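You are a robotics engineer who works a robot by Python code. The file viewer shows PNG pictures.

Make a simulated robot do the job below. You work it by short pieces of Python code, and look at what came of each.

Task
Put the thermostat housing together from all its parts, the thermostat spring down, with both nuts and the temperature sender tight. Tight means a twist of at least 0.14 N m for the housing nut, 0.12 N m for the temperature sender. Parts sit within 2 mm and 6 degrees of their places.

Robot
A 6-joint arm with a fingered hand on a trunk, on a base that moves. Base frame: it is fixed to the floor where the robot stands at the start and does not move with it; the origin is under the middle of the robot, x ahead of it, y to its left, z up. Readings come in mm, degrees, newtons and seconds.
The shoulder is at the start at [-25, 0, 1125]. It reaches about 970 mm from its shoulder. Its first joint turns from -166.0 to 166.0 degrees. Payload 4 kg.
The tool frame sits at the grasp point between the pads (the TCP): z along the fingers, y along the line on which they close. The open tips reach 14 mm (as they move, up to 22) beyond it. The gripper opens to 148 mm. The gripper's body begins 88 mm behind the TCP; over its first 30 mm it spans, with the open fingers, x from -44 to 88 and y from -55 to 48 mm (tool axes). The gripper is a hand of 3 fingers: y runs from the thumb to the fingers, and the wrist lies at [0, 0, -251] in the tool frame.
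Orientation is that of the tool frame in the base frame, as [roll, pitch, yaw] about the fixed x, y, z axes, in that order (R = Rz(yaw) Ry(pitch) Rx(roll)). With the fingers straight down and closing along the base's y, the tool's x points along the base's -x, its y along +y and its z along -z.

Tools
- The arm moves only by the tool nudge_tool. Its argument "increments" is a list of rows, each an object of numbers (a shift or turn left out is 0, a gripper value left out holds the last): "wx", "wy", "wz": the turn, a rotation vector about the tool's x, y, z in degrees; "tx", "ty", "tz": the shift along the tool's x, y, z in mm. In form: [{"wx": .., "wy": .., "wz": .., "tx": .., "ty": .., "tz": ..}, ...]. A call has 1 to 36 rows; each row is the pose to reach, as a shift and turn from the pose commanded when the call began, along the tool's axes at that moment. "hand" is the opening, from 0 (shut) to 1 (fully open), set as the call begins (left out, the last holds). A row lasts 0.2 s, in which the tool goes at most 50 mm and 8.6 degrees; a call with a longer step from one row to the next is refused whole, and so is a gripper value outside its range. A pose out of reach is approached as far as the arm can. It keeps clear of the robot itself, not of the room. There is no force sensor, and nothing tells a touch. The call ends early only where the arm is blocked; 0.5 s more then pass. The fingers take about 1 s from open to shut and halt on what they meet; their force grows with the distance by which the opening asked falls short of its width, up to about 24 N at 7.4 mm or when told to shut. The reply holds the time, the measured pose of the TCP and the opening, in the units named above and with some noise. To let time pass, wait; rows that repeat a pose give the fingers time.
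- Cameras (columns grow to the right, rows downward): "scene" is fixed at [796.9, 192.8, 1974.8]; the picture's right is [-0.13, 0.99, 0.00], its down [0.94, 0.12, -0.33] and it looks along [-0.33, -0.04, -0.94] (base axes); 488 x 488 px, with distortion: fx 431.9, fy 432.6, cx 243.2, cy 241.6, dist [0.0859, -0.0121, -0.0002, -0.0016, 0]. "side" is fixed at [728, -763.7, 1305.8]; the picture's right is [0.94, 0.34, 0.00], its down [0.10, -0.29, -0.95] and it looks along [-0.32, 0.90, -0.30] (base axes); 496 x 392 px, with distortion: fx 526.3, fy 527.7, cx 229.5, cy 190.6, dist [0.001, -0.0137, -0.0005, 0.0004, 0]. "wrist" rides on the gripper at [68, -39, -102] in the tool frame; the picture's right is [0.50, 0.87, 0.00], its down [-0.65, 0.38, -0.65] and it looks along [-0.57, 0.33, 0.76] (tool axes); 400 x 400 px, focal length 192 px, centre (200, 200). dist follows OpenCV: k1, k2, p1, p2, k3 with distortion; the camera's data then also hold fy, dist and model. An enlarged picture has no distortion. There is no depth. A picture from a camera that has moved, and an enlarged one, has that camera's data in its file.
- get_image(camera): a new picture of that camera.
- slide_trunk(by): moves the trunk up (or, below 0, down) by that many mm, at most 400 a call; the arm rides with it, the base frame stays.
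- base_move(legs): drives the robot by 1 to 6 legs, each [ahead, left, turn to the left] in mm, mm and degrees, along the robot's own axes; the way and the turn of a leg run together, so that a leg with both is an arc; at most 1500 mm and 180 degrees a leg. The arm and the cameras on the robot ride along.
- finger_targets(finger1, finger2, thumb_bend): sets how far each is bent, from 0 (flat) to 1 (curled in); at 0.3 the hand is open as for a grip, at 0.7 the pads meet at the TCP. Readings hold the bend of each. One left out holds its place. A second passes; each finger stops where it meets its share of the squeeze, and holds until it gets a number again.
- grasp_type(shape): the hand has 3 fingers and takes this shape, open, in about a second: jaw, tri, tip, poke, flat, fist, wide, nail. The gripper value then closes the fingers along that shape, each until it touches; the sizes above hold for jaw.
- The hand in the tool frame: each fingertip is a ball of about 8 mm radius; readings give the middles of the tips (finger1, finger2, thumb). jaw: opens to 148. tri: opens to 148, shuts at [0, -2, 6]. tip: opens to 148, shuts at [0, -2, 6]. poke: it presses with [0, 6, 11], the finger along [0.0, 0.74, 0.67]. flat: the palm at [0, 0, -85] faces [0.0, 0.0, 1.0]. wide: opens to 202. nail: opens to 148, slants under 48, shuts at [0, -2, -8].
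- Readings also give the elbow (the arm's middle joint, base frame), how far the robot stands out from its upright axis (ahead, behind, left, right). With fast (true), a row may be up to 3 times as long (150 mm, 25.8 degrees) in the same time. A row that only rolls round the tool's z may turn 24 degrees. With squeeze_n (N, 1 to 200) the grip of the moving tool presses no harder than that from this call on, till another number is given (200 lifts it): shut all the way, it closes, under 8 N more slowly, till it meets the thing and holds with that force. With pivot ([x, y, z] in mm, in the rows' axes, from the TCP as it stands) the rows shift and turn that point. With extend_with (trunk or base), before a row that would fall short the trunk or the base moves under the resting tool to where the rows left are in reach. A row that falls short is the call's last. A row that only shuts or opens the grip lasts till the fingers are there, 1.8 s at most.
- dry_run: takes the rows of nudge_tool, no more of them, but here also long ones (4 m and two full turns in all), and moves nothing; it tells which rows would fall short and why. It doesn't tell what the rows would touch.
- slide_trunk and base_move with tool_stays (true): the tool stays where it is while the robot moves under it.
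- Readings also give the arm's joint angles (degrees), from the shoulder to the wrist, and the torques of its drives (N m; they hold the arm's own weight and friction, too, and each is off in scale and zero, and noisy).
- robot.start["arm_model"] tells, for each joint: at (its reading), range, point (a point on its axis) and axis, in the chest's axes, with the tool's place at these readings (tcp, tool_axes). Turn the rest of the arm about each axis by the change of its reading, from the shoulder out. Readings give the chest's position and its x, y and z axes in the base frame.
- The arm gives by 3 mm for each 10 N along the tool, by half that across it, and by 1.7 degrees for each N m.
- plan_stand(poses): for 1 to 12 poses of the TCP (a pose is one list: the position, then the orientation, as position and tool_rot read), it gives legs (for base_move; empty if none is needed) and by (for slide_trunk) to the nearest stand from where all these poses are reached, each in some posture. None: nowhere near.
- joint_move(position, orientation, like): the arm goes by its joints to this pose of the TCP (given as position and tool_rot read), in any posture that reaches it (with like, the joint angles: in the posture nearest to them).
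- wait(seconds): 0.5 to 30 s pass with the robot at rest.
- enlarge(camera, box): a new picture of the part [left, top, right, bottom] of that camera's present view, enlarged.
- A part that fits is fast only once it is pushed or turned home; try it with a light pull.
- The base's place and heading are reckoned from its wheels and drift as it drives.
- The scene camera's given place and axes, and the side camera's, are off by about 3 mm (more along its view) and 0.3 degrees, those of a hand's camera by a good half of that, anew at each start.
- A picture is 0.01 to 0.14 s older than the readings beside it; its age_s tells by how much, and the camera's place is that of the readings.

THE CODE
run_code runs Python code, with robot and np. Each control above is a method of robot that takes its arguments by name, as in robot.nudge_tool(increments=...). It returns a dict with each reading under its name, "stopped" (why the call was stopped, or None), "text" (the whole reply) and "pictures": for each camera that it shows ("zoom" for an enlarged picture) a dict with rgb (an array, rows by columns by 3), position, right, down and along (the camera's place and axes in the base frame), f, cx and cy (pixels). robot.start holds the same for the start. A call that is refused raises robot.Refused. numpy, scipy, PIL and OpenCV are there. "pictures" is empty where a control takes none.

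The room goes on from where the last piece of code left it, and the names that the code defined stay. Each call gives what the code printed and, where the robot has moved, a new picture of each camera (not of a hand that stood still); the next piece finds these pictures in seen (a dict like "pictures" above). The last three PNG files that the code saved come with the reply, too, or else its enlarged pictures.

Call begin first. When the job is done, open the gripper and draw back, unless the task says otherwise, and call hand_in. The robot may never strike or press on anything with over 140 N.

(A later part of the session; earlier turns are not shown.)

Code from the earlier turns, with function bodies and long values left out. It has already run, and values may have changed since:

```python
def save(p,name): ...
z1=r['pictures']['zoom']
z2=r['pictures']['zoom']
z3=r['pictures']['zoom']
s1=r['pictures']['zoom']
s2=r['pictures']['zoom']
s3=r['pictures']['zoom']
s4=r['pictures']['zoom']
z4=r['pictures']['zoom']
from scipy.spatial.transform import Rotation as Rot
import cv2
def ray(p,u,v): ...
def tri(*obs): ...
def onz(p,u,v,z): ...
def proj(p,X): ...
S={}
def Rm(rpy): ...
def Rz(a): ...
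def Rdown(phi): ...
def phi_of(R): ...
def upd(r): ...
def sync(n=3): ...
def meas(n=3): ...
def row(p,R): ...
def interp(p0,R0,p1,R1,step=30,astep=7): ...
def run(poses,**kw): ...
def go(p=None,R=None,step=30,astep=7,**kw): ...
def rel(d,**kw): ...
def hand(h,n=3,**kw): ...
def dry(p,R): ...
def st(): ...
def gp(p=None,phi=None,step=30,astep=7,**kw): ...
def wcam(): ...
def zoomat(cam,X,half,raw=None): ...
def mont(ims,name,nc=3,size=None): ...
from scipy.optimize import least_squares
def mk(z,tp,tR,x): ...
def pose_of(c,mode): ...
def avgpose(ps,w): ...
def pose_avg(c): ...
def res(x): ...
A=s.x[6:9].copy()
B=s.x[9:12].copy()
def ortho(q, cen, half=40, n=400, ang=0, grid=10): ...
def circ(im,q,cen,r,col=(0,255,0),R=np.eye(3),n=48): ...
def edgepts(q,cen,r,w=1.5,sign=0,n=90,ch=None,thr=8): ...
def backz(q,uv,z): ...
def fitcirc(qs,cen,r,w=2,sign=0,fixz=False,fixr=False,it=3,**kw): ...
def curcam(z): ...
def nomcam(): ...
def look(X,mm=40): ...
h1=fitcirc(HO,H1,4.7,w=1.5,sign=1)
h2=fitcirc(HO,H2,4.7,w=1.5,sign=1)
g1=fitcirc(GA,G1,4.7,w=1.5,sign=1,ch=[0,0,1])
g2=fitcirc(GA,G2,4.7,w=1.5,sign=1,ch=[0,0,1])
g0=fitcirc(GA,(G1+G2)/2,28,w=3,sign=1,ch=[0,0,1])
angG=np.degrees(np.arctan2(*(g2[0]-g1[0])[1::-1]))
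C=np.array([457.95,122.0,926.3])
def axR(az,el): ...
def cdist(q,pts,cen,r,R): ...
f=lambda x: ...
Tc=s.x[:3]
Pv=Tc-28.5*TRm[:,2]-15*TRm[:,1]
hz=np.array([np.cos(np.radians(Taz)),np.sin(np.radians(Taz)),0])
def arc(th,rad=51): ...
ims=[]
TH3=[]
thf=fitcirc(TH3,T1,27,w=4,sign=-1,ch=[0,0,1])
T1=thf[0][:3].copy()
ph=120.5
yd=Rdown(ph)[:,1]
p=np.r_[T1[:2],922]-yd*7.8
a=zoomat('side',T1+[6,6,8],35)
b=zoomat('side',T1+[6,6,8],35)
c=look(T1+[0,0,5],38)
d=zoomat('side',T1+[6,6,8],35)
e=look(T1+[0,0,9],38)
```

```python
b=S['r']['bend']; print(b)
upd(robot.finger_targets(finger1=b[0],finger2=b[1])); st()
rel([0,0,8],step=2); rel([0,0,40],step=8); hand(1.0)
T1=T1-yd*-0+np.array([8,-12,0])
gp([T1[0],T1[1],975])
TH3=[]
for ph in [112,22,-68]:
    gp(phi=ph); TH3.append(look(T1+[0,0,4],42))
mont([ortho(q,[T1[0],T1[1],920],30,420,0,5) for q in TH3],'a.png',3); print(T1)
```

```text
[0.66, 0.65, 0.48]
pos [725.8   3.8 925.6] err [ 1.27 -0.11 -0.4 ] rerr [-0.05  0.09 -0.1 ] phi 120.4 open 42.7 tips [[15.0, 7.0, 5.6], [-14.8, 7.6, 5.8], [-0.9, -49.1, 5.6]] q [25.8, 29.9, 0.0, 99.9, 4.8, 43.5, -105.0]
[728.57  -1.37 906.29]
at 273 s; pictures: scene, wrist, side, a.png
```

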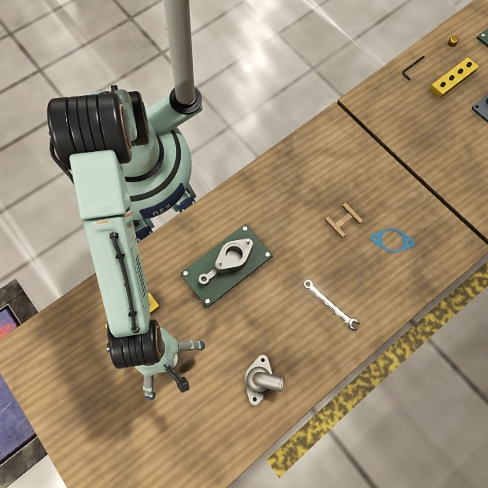

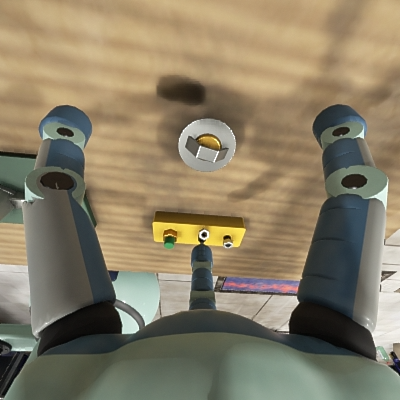

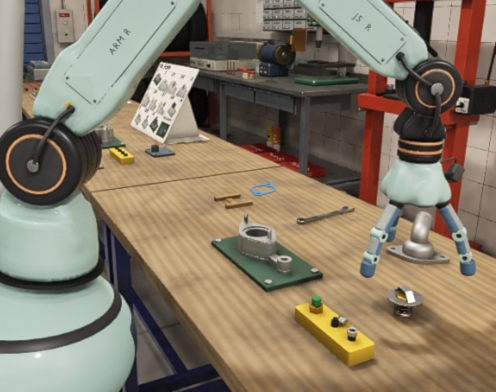

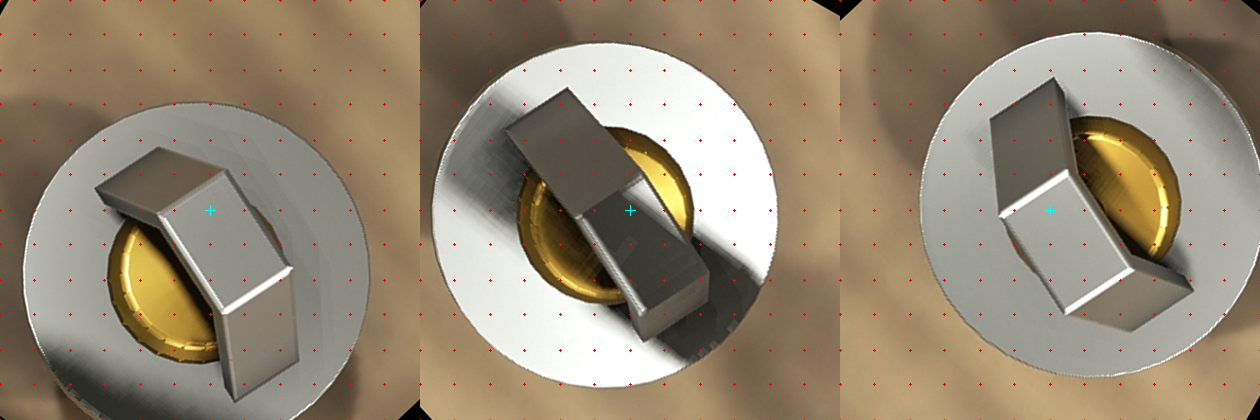

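```python
thf=fitcirc(TH3,[730.8,-5.9,906.5],27,w=2,sign=-1,ch=[0,0,1]); print(thf)
T1=thf[0][:3].copy(); ph=124.2; yd=Rdown(ph)[:,1]
p=np.r_[T1[:2],923]-yd*7.8
gp(p+[0,0,35],ph); hand(0.2,n=8,squeeze_n=15); st()
upd(robot.finger_targets(thumb_bend=0.48)); meas(2); st()
gp(p,step=6); st()
a=zoomat('side',T1+[6,6,8],35)
for b in (0.64,0.655,0.67,0.69):
    upd(robot.finger_targets(finger1=b,finger2=b)); print(b,S['r']['bend'],S['r']['fingertips'],S['pm'])
b=zoomat('side',T1+[6,6,8],35); c=look(T1+[0,0,5],38)
mont([a,b,c],'a.png',3)
```

```text
(array([730.69,  -6.18, 906.05,  26.9 ]), 0.1585466254059753, 259)
pos [735.4 -10.9 958.6] err [0.32 1.74 0.6 ] rerr [-0.  -0.  -0.3] phi 123.9 open 30.4 tips [[18.7, 10.3, 6.5], [-18.2, 10.7, 6.6], [-0.3, -23.4, 5.9]] q [28.1, 27.5, 0.0, 97.9, 4.9, 48.0, -110.7]
pos [735.4 -11.  958.6] err [0.32 1.64 0.6 ] rerr [ 0.08  0.06 -0.3 ] phi 123.9 open 48.1 tips [[18.7, 10.3, 6.5], [-18.2, 10.7, 6.6], [-0.5, -48.9, 5.6]] q [28.1, 27.5, 0.0, 97.9, 4.9, 48.0, -110.7]
pos [736.1 -11.3 923.6] err [1.02 1.34 0.6 ] rerr [ 0.22  0.03 -0.1 ] phi 124.1 open 48.1 tips [[18.7, 10.3, 6.5], [-18.2, 10.7, 6.6], [-0.5, -48.9, 5.6]] q [27.9, 30.9, 0.0, 98.8, 5.2, 43.8, -111.1]
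0.64 [0.63, 0.64, 0.48] [[18.8, 10.9, 6.5], [-15.8, 9.5, 6.5], [-0.5, -48.9, 5.6]] [736.1 -11.4 923.7]
0.655 [0.63, 0.65, 0.48] [[17.1, 9.7, 5.8], [-14.8, 8.8, 5.8], [-0.5, -48.9, 5.6]] [735.8 -11.6 923.9]
0.67 [0.67, 0.67, 0.48] [[11.8, 6.3, 5.4], [-12.0, 5.4, 6.1], [-0.5, -48.9, 5.6]] [735.8 -11.4 923.8]
0.69 [0.66, 0.66, 0.48] [[12.0, 6.0, 7.1], [-11.6, 5.9, 8.0], [-0.5, -48.9, 5.6]] [736.9 -11.9 925.7]
at 291 s; pictures: scene, wrist, side, a.png
```

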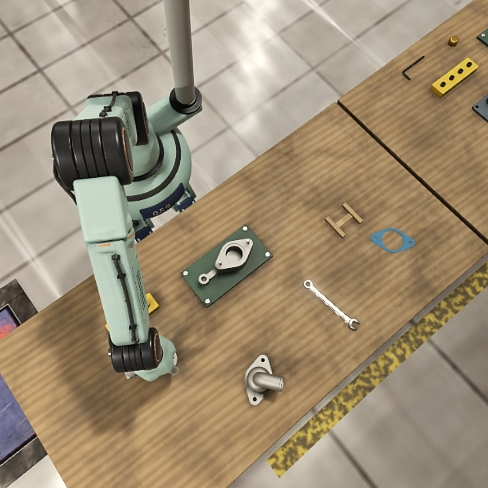

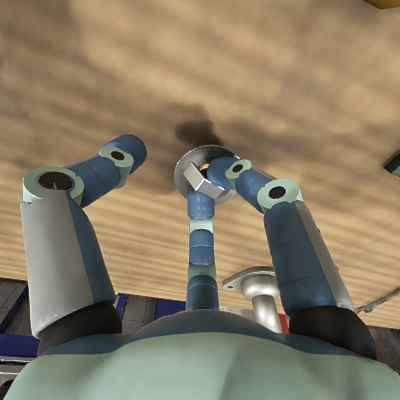

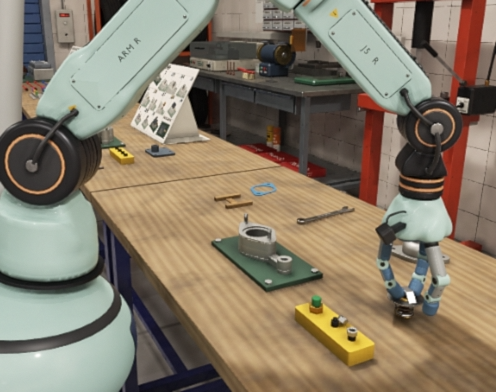

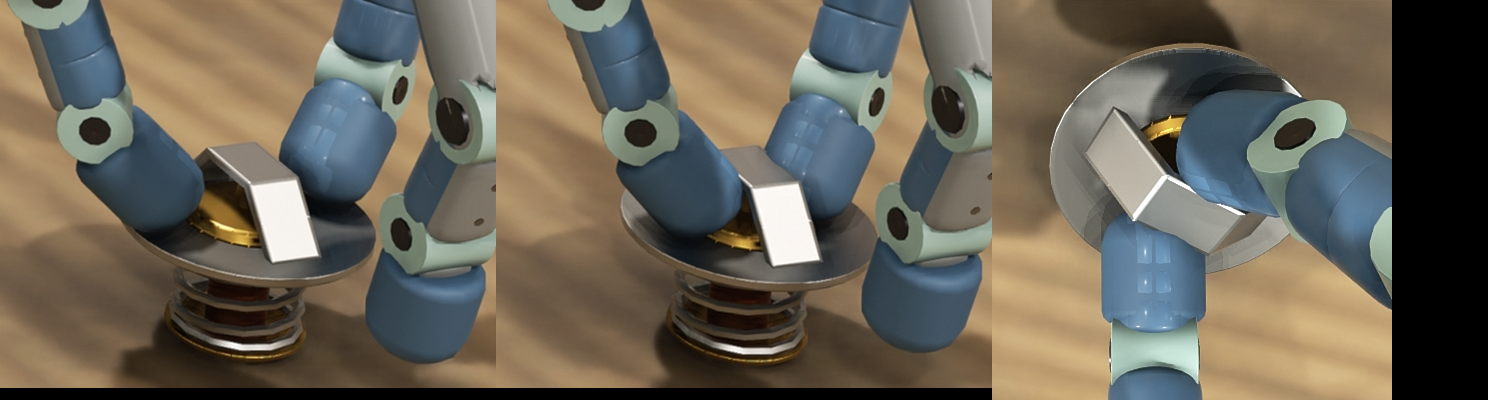

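```python
rel([0,0,8],step=2); st()
a=zoomat('side',T1+[6,6,12],35); c=look(T1+[0,0,12],38)
upd(robot.wait(seconds=10)); st()
b=zoomat('side',T1+[6,6,12],35); d=look(T1+[0,0,12],38)
mont([a,c,b,d],'a.png',2)
```

```text
pos [735.5 -12.1 932. ] err [0.42 0.54 1.  ] rerr [ 0.06 -0.08 -0.2 ] phi 124.0 open 42.6 tips [[13.3, 7.3, 9.2], [-12.4, 5.8, 9.2], [-0.5, -48.9, 5.6]] q [27.9, 30.0, 0.0, 98.9, 5.1, 44.5, -111.0]
pos [735.5 -12.2 931.6] err [0.42 0.44 0.6 ] rerr [-0.08 -0.06 -0.4 ] phi 123.8 open 42.6 tips [[13.3, 7.3, 9.2], [-12.4, 5.8, 9.2], [-0.5, -48.9, 5.6]] q [27.9, 30.1, 0.0, 98.8, 5.1, 44.5, -111.0]
at 303 s; pictures: scene, wrist, side, a.png
```

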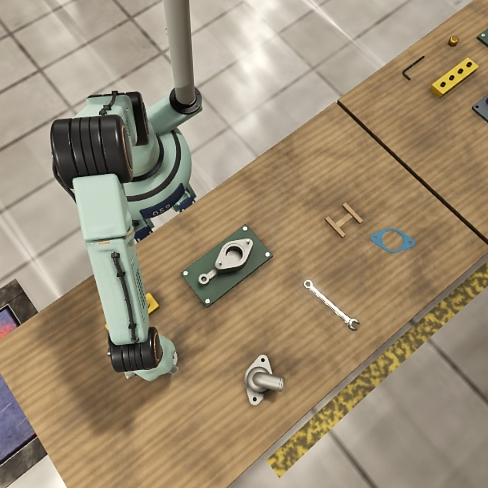

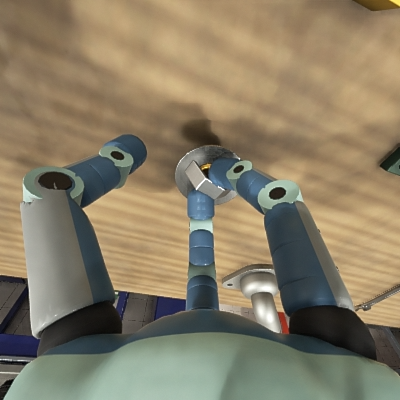

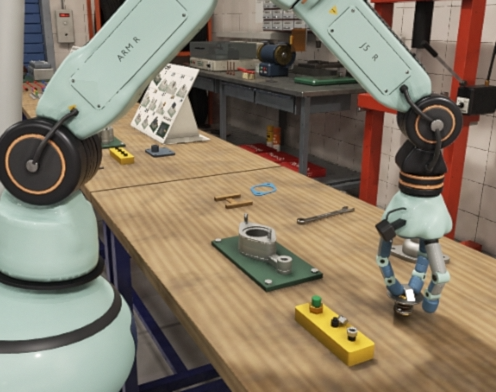

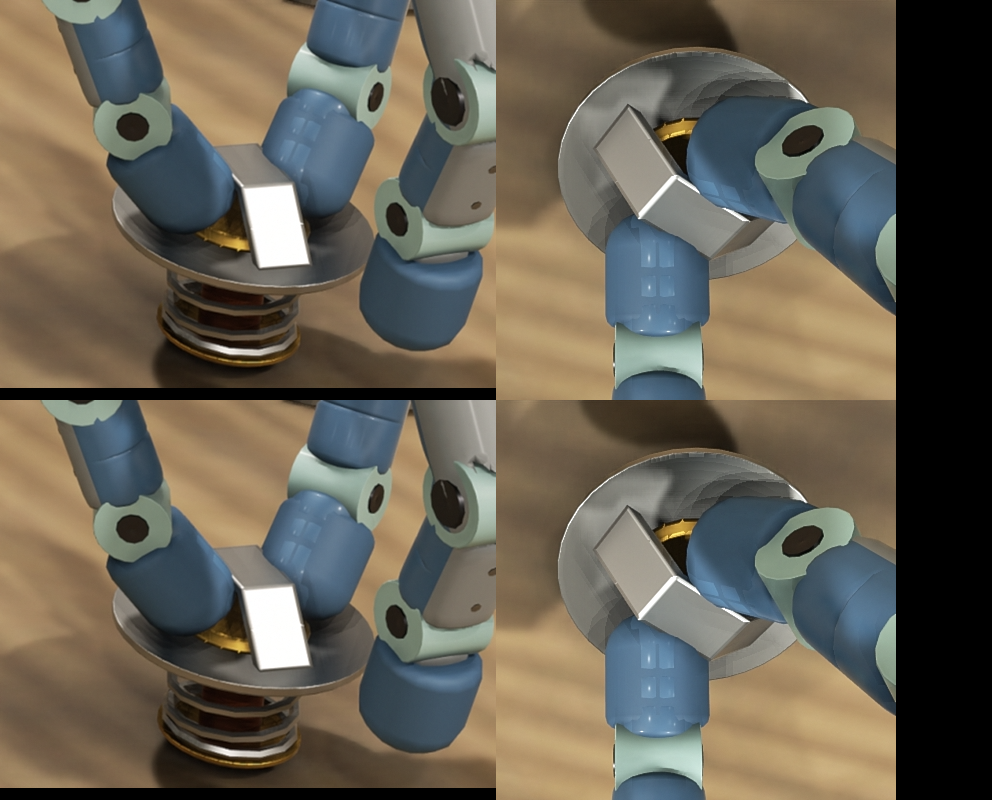

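```python
known=[(A,(z1,315.5,124.5),(s2,168,70)),(B,(z1,201,212),(s2,255,128)),(h1[0][:3],(z4,242,125),(s3,117,258)),(h2[0][:3],(z4,193,360),(s3,357,298)),
 (g1[0][:3],(z3,279,156),(s4,294,186)),(g2[0][:3],(z3,390,171),(s4,348,134)),(np.array([695.3,-5.5,920.1]),(z2,355,332),(s1,386,57))]
def mkf(z,x):
    q=dict(z); Rr=Rot.from_rotvec(np.radians(x[3:6])).as_matrix(); q['position']=np.array(z['position'])+x[:3]
    for k in('right','down','along'): q[k]=Rr@np.array(z[k])
    return q
XF={}
for j,n in ((1,'scene'),(2,'side')):
    def f(x):
        o=[]
        for k in known:
            q=mkf(k[j][0],x); o+=list((proj(q,k[0])-k[j][1:])*np.linalg.norm(k[0]-q['position'])/q['f']/0.4)
        return np.r_[o,x[:3]/8,x[3:]/0.5]
    s=least_squares(f,np.zeros(6)); XF[n]=s.x; print(n,s.x,s.fun[:14]*.4)
def lookf(cam,X,mm=35):
    p=mkf(robot.start['pictures'][cam],XF[cam]); d=(np.array(X)-p['position'])@p['along']; half=max(16,mm*p['f']/d)
    W,H=(488,488) if cam=='scene' else (496,392)
    u,v=proj(p,X); hy=half*H/W
    r=robot.enlarge(camera=cam,box=[int(round(u-half)),int(round(v-hy)),int(round(u+half)),int(round(v+hy))])
    return mkf(r['pictures']['zoom'],XF[cam])
def tiltR(a,b): return Rot.from_rotvec(np.radians([a,b,0])).as_matrix()
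def edge3(q,cen,r,R,w,sign=0,n=120,ch=None,thr=8):
    g=q['rgb'].astype(np.float32); g=g.mean(2) if ch is None else g@np.array(ch,np.float32)
    a=np.linspace(0,2*np.pi,n,endpoint=False); rr=np.linspace(r-w,r+w,61)
    P=np.array(cen)+rr[None,:,None]*(np.outer(np.cos(a),R[:,0])+np.outer(np.sin(a),R[:,1]))[:,None,:]
    uv=proj(q,P).astype(np.float32); I=cv2.remap(cv2.GaussianBlur(g,(0,0),0.7),uv[...,0],uv[...,1],cv2.INTER_CUBIC)
    D=(I[:,4:]-I[:,:-4]); D=np.abs(D) if sign==0 else D*sign; k=D.argmax(1)
    return np.array([uv[i,k[i]+2] for i in range(n) if D[i,k[i]]>thr and 0<k[i]<56]).reshape(-1,2)
def backp(q,uv,cen,nrm):
    d=np.outer((uv[:,0]-q['cx'])/q['f'],q['right'])+np.outer((uv[:,1]-q['cy'])/q['f'],q['down'])+q['along']
    return q['position']+d*(((cen-q['position'])@nrm)/(d@nrm))[:,None]
def fit3(qs,cen,r,tilt=(0,0),w=3,**kw):
    x=np.r_[cen,tilt].astype(float)
    for j in range(4):
        E=[edge3(q,x[:3],r,tiltR(*x[3:]),w if j<2 else 1.5,**kw) for q in qs]
        f=lambda y: np.concatenate([np.linalg.norm(backp(q,e,y[:3],tiltR(*y[3:])[:,2])-y[:3],axis=1)-r for q,e in zip(qs,E) if len(e)])
        s=least_squares(f,x,loss='cauchy',f_scale=0.3); x=s.x
    return x,float(np.median(np.abs(s.fun))),[len(e) for e in E]
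ims=[]
for qw,qs_ in ((c,mkf(a,XF['side'])),(d,mkf(b,XF['side']))):
    r_=fit3([qw],T1+[0,0,4],26.9,sign=-1,ch=[-0.5,0,1],thr=4); print(r_)
    for q in (qw,qs_):
        im=q['rgb'].copy(); circ(im,q,r_[0][:3],26.9,R=tiltR(*r_[0][3:])); ims.append(im)
mont(ims,'a.png',2)
```

```text
scene [ 2.52  0.18 -0.97 -0.43  0.64 -0.53] [ 0.27 -0.06  0.19 -0.27 -0.14  0.16 -0.64  0.    0.46  0.09 -0.45 -0.33  0.35  0.42]
side [-8.07 -7.6   1.46 -0.16  0.46 -0.49] [ 0.03  0.29 -0.55  0.08 -0.23  0.1  -0.04  0.3  -0.02 -0.07  0.27 -0.18  0.51 -0.52]
(array([731.28,  -5.9 , 910.57,   1.36,   1.29]), 0.04235644044139519, [83])
(array([731.42,  -5.83, 910.34,   1.3 ,   1.08]), 0.048812704796048934, [84])
at 303 s; pictures: a.png
```

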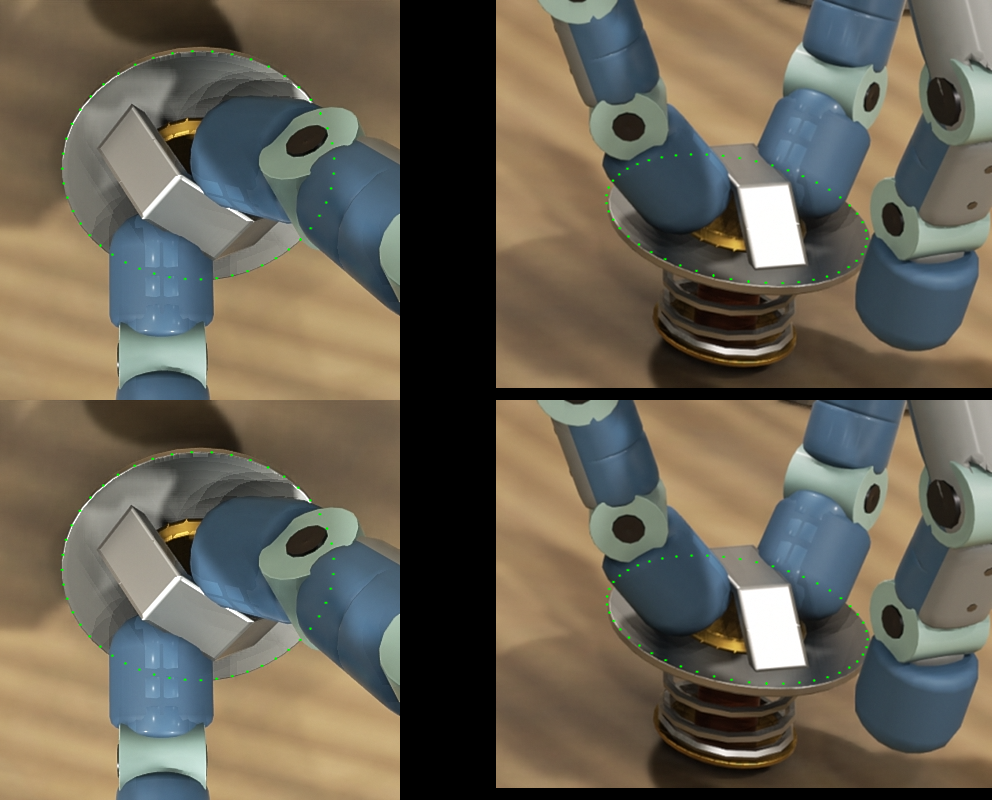

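```python
thT=S['R'].T@(np.array([731.4,-5.85,910.4])-d['ap']); print(thT)
def chk_th():
    X=S['p']+S['R']@thT; q=look(X,38); r_=fit3([q],X,26.9,sign=-1,ch=[-0.5,0,1],thr=4)
    print('in hand',q['aR'].T@(r_[0][:3]-q['ap']),'world',r_); return q,r_[0]
gp([700,40,936],100,step=10,astep=4); q1,_=chk_th(); st()
gp([640,130,938],45.6,step=12,astep=5); q2,_=chk_th(); st()
mont([q1,q2],'a.png',2)
```

```text
[-0.45  7.58 20.53]
in hand [-0.38  7.55 20.45] world (array([698.19,  47.42, 915.49,   1.46,   0.87]), 0.04956633993353421, [83])
pos [699.3  40.2 936.2] err [-0.7  0.2  0.2] rerr [-0.05  0.3   0.2 ] phi 100.2 open 42.6 tips [[13.3, 7.3, 9.2], [-12.4, 5.8, 9.2], [-0.5, -48.9, 5.6]] q [21.0, 27.5, 0.0, 101.9, 3.9, 43.8, -79.4]
in hand [-0.86  7.76 21.14] world (array([645.36, 136.  , 917.27,   0.62,  -1.64]), 0.04011671883579382, [83])
pos [639.  132.7 939.2] err [-1.   2.7  1.2] rerr [ 0.21 -0.07 -0.3 ] phi 45.3 open 42.6 tips [[13.3, 7.3, 9.2], [-12.4, 5.8, 9.2], [-0.5, -48.9, 5.6]] q [8.4, 25.9, 0.0, 103.5, 1.8, 43.0, -10.6]
at 307 s; pictures: scene, wrist, side, a.png
```

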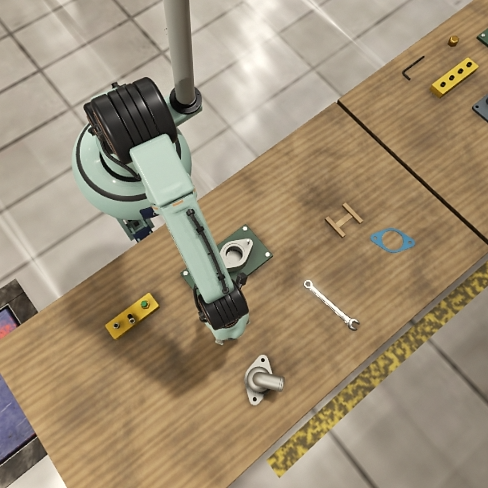

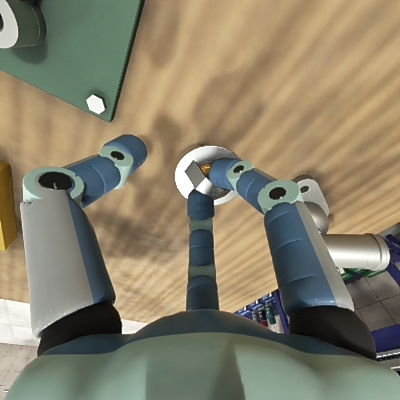

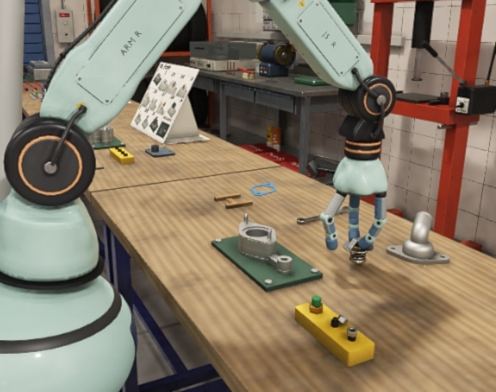

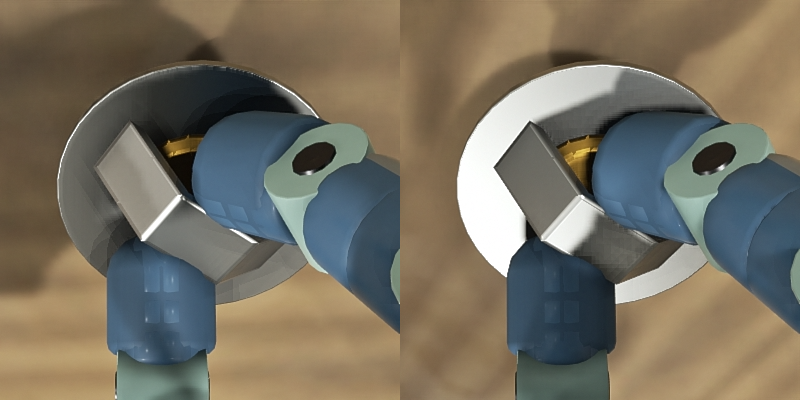

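```python
gp([590,160,990],step=12)
p=np.r_[C[:2],0]-S['R']@thT; p[2]=990
gp(p,step=14); p[2]=962; gp(p,step=6); st()
q1,x=chk_th()
w=look([C[0],C[1],932],50); cb=fitcirc([w],C,28,w=1.5,sign=0,fixz=True,fixr=True); print(cb)
im=w['rgb'].copy(); circ(im,w,C,28,(255,0,0)); circ(im,w,x[:3],26.9,R=tiltR(*x[3:]))
sd=lookf('side',[C[0],C[1],935],40); im2=sd['rgb'].copy(); circ(im2,sd,C,28,(255,0,0)); circ(im2,sd,x[:3],26.9,R=tiltR(*x[3:]))
mont([im,im2],'a.png',2,650)
```

```text
pos [451.9 116.9 962.2] err [-0.43  0.    0.2 ] rerr [-0.21  0.35 -0.3 ] phi 45.3 open 42.6 tips [[13.3, 7.3, 9.2], [-12.4, 5.8, 9.2], [-0.5, -48.9, 5.6]] q [-8.4, 7.3, 0.0, 130.9, -1.8, 34.7, 8.7]
in hand [-1.01  7.92 21.49] world (array([458.13, 121.4 , 940.25,   0.31,  -1.68]), 0.04785452002425927, [83])
(array([458.43, 121.29, 926.3 ,  28.  ]), 0.0742363517029272, 46)
at 313 s; pictures: scene, wrist, side, a.png
```

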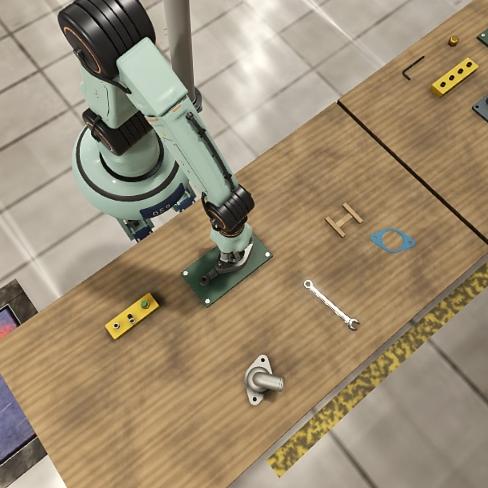

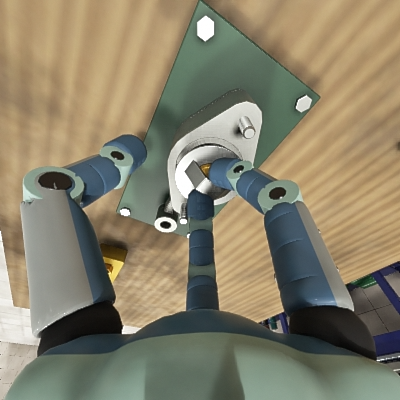

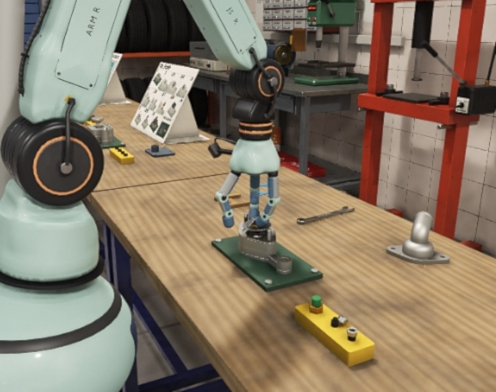

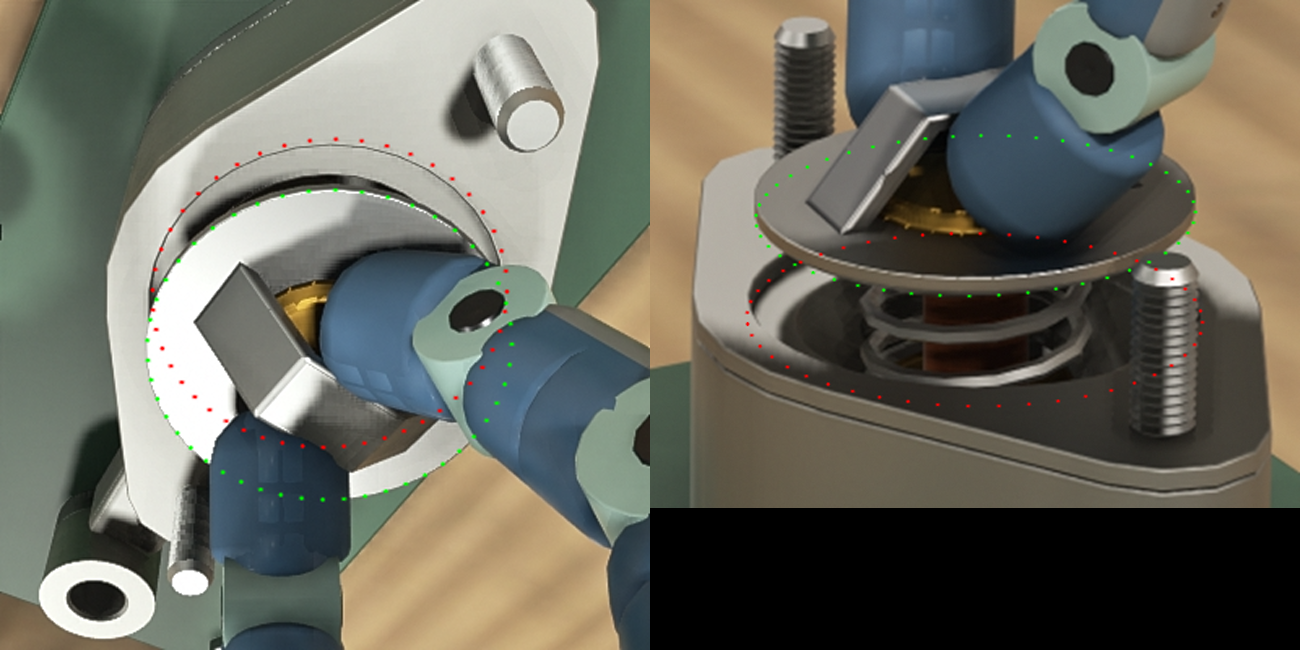

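```python
p=S['p'].copy(); p[2]=951; gp(p,step=3); st()
w1=look([C[0],C[1],928],40); sd1=lookf('side',[C[0],C[1],930],40)
p[2]=946.3; gp(p,step=1.2); st()
w2=look([C[0],C[1],928],40); sd2=lookf('side',[C[0],C[1],930],40)
mont([w1,sd1,w2,sd2],'a.png',2,560)
```

```text
pos [453.7 118.4 950.2] err [ 1.37  1.5  -0.8 ] rerr [-0.21  0.35 -0.3 ] phi 45.3 open 42.6 tips [[13.3, 7.3, 9.2], [-12.4, 5.8, 9.2], [-0.5, -48.9, 5.6]] q [-8.3, 8.9, 0.0, 131.3, -1.9, 32.7, 8.8]
pos [452.1 117.1 948.3] err [-0.23  0.2   2.  ] rerr [-0.07  0.21 -0.2 ] phi 45.4 open 42.5 tips [[13.3, 7.3, 9.2], [-12.1, 6.5, 8.6], [-0.5, -48.9, 5.6]] q [-8.3, 9.4, 0.0, 131.4, -1.9, 32.0, 8.8]
at 315 s; pictures: scene, wrist, side, a.png
```

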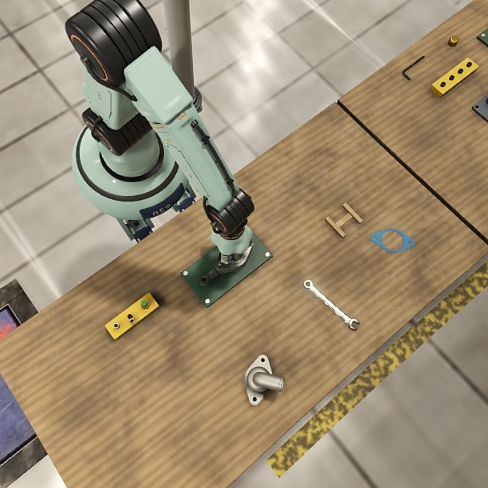

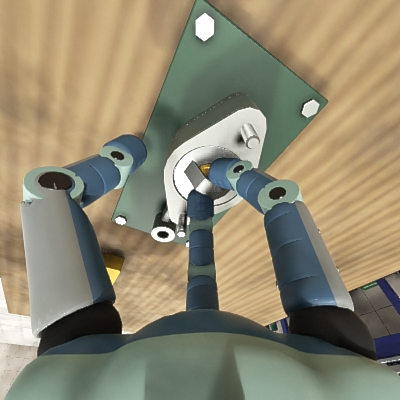

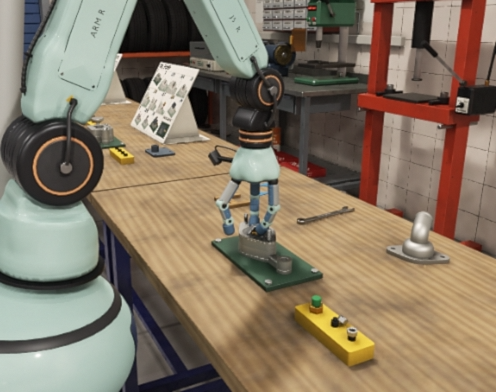

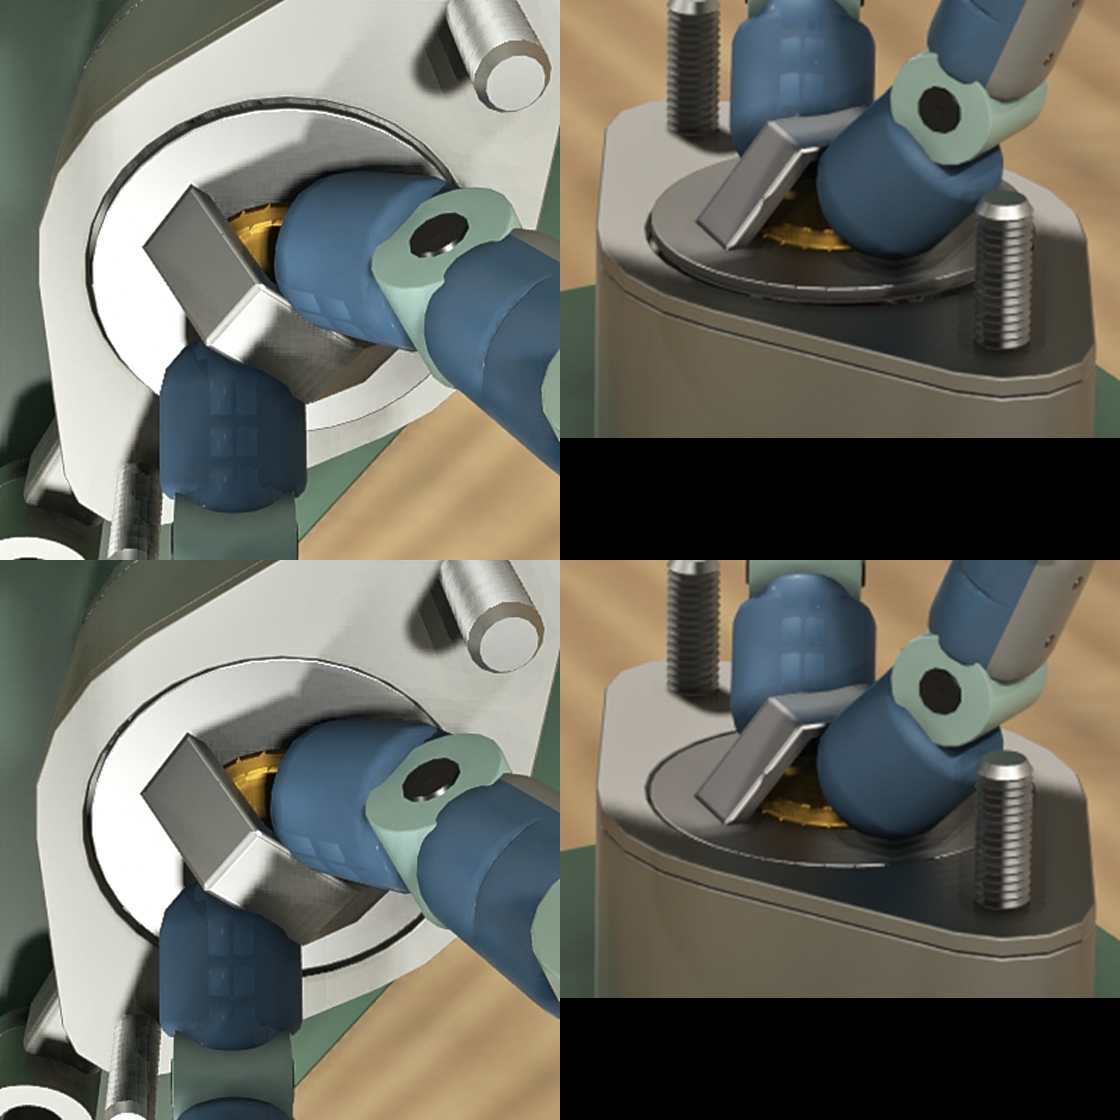

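```python
for b in (0.655,0.64,0.62):
    upd(robot.finger_targets(finger1=b,finger2=b)); print(b,S['r']['bend'],S['r']['fingertips'],S['pm'])
rel([0,0,10],step=3); gp([C[0],C[1],1000],step=10); hand(1.0,n=6)
w2=look([C[0],C[1],928],40); sd2=lookf('side',[C[0],C[1],930],40)
mont([w2,sd2],'a.png',2,600)
```

```text
0.655 [0.65, 0.66, 0.48] [[15.2, 9.4, 5.9], [-12.4, 4.8, 8.9], [-0.5, -48.9, 5.6]] [452.8 117.4 946.9]
0.64 [0.64, 0.66, 0.48] [[15.9, 8.7, 5.8], [-13.1, 5.4, 9.3], [-0.5, -48.9, 5.6]] [452.8 117.5 947. ]
0.62 [0.62, 0.63, 0.48] [[20.1, 11.7, 6.3], [-18.2, 8.2, 9.2], [-0.5, -48.9, 5.6]] [454.  116.8 947.7]
at 324 s; pictures: scene, wrist, side, a.png
```

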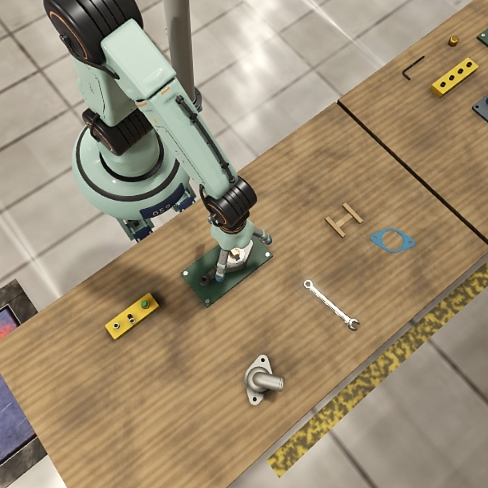

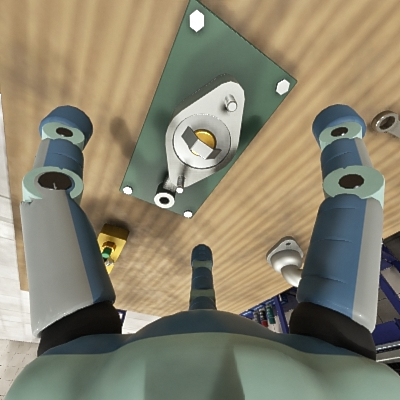

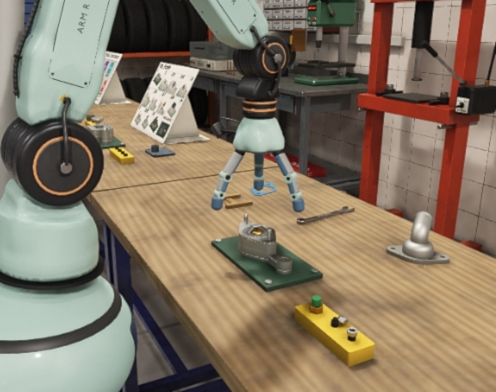

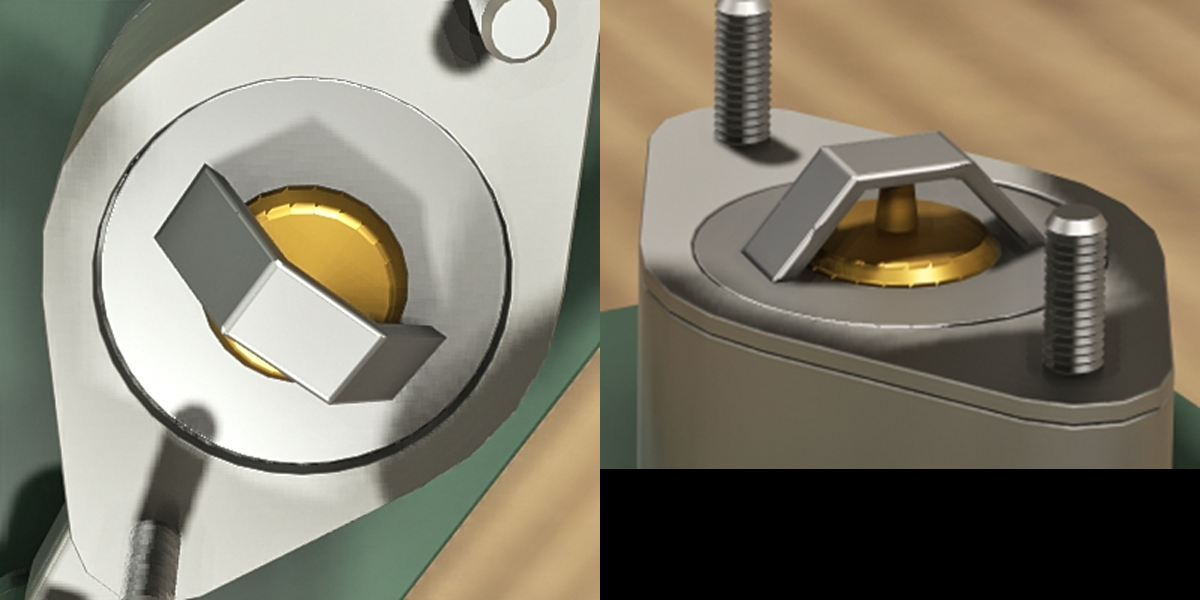

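```python
Gc=g0[0][:3].copy(); ga=np.array([np.cos(np.radians(angG)),np.sin(np.radians(angG)),0])
pg=Gc-ga*42.3
gp([420,300,1000],28.6); gp([pg[0],pg[1],930],28.6)
upd(robot.grasp_type(shape='nail')); hand(0.29,n=8,squeeze_n=5); st()
gp([pg[0],pg[1],886],step=8); st()
w=look([pg[0],pg[1],882],45); sd=lookf('side',[pg[0],pg[1],892],45)
cg=fitcirc([w],g1[0][:3],4.65,w=2,sign=1,ch=[0,0,1],fixz=True); print(cg,g1)
mont([w,sd],'a.png',2,650)
```

```text
pos [354.8 491.7 931. ] err [1.33 0.18 1.  ] rerr [-0.14  0.04 -0.1 ] phi 28.5 open 42.0 tips [[25.6, 15.4, -7.3], [-26.1, 15.0, -7.7], [-0.4, -30.4, -7.8]] q [-35.9, 52.1, 0.0, 56.0, -4.8, 65.9, 53.5]
pos [355.7 492.9 886.8] err [2.23 1.38 0.8 ] rerr [-0.18  0.13 -0.1 ] phi 28.5 open 42.0 tips [[25.6, 15.4, -7.3], [-26.1, 15.0, -7.7], [-0.4, -30.4, -7.8]] q [-35.6, 55.6, 0.0, 56.5, -5.0, 61.9, 53.6]
(array([354.34, 488.77, 879.99,   4.6 ]), 0.04707583300851503, 90) (array([353.45, 488.98, 879.99,   4.64]), 0.11024111393741887, 360)
at 334 s; pictures: scene, wrist, side, a.png
```

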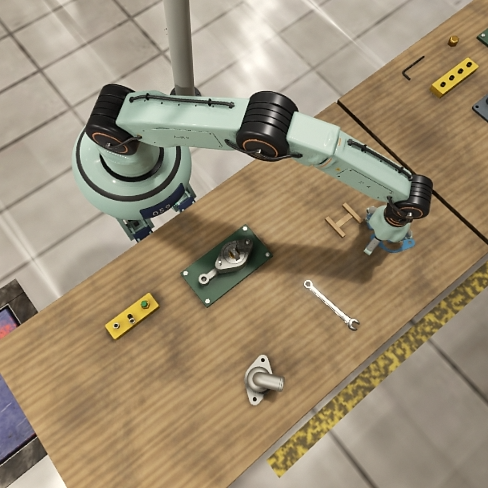

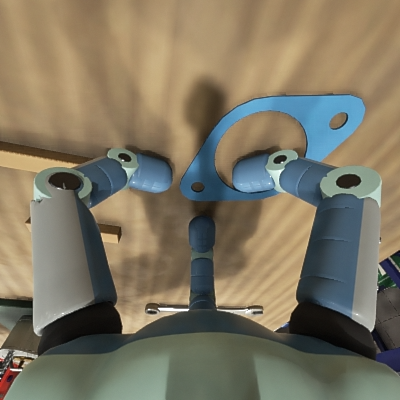

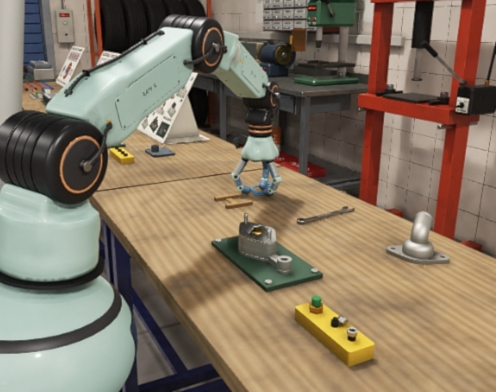

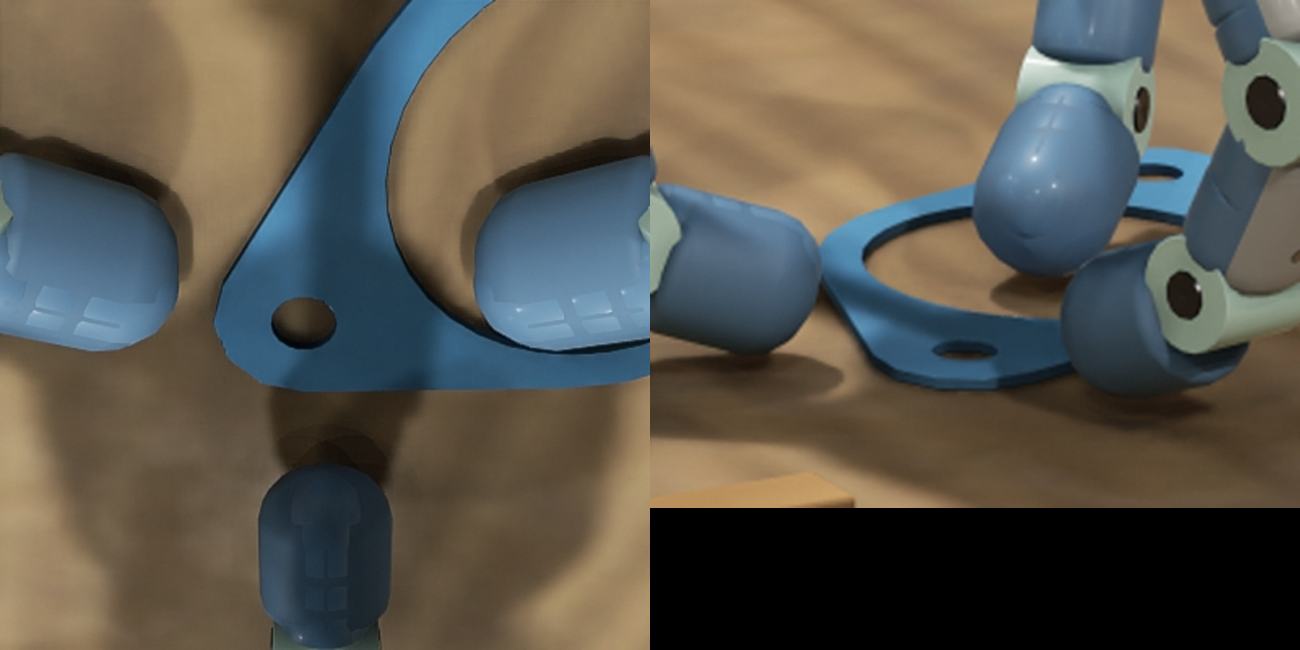

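```python
def tq(): return np.array(S['r']['joint torques'])
p=np.array([pg[0]-0.3,pg[1]-0.8,886.])
t0=None
for z in [885,884,883,882,881,880,879,878]:
    p[2]=z; gp(p); t=tq(); t0=t if t0 is None else t0
    print(z,S['pm'],t,[f[2] for f in S['r']['fingertips']])
    if t[1]-t0[1]>2.0: break
w=look([pg[0],pg[1],882],45); sd=lookf('side',[pg[0],pg[1],892],45)
mont([w,sd],'a.png',2,650)
```

```text
885 [354.7 491.6 886.4] [ -2.03 -24.7   -0.16  -5.96   0.    -0.03   0.04] [-7.3, -7.7, -7.8]
884 [354.9 491.2 884.3] [ -2.14 -24.29  -0.07  -6.4   -0.02   0.02   0.03] [-7.3, -7.7, -7.8]
883 [355.1 491.5 883.2] [ -2.22 -24.43  -0.12  -6.21  -0.01  -0.03   0.03] [-7.3, -7.7, -7.8]
882 [355.1 493.5 881.1] [ -2.05 -24.56  -0.13  -6.39  -0.02   0.01   0.05] [-7.3, -7.7, -7.8]
881 [354.8 491.4 881.5] [ -2.15 -24.59  -0.12  -6.21  -0.02   0.     0.05] [-7.3, -7.7, -7.8]
880 [353.8 492.6 880.1] [ -2.32 -24.72   0.02  -5.74   0.01  -0.01   0.05] [-7.3, -7.7, -7.8]
879 [354.4 490.8 880.2] [ -1.84 -23.55  -0.03  -5.3   -0.06   0.15   0.03] [-7.3, -7.7, -7.8]
878 [354.6 490.9 879.8] [ -1.95 -21.84  -0.02  -4.68  -0.02   0.17   0.06] [-7.3, -7.7, -7.8]
at 338 s; pictures: scene, wrist, side, a.png
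```

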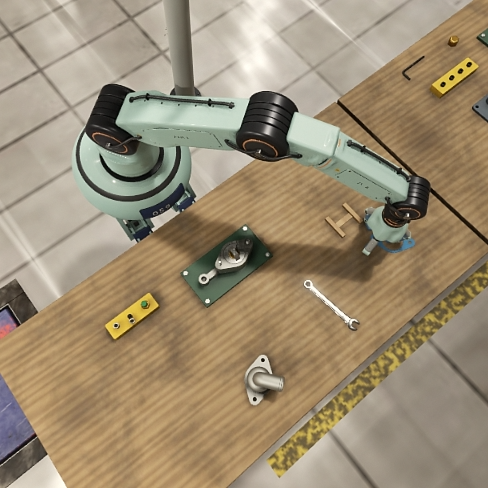

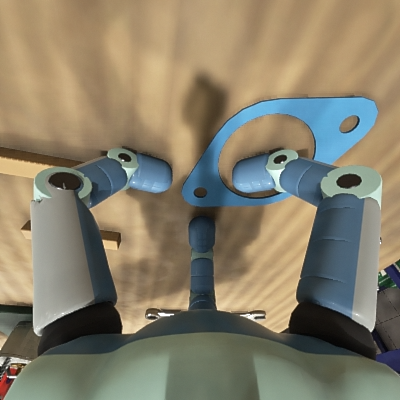

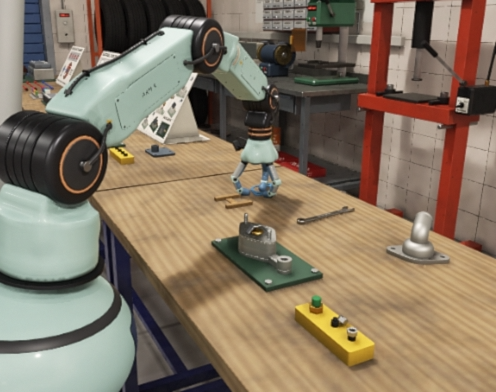

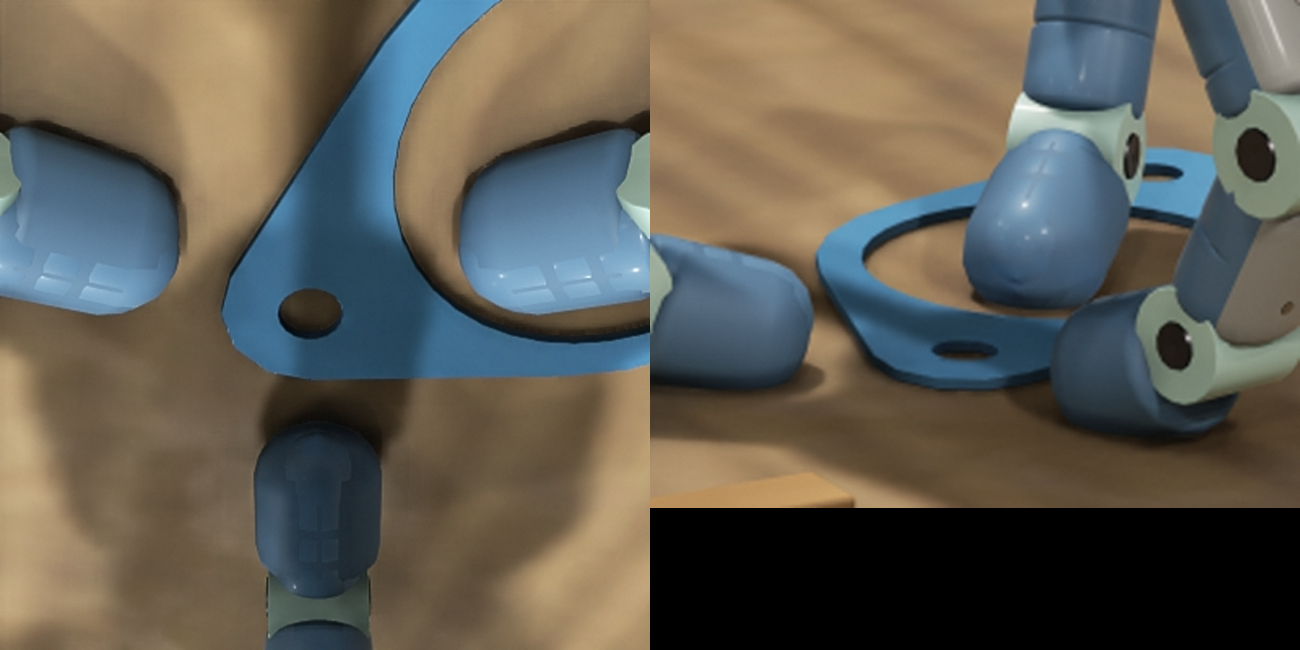

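```python
p[2]=878.8; gp(p)
hand(0.0,n=6,squeeze_n=5); st(); print(tq())
w=look([pg[0],pg[1],882],45); sd=lookf('side',[pg[0],pg[1],892],45)
mont([w,sd],'a.png',2,650)
```

```text
pos [353.8 491.6 879.2] err [0.63 0.88 0.4 ] rerr [-0.05  0.09 -0.1 ] phi 28.5 open 23.7 tips [[16.1, 9.2, -8.4], [-17.5, 9.1, -9.0], [0.4, -20.3, -9.5]] q [-35.6, 55.8, 0.0, 57.5, -5.0, 60.7, 53.7]
[ -2.26 -23.16  -0.2   -5.2    0.02   0.24   0.03]
at 341 s; pictures: scene, wrist, side, a.png
```

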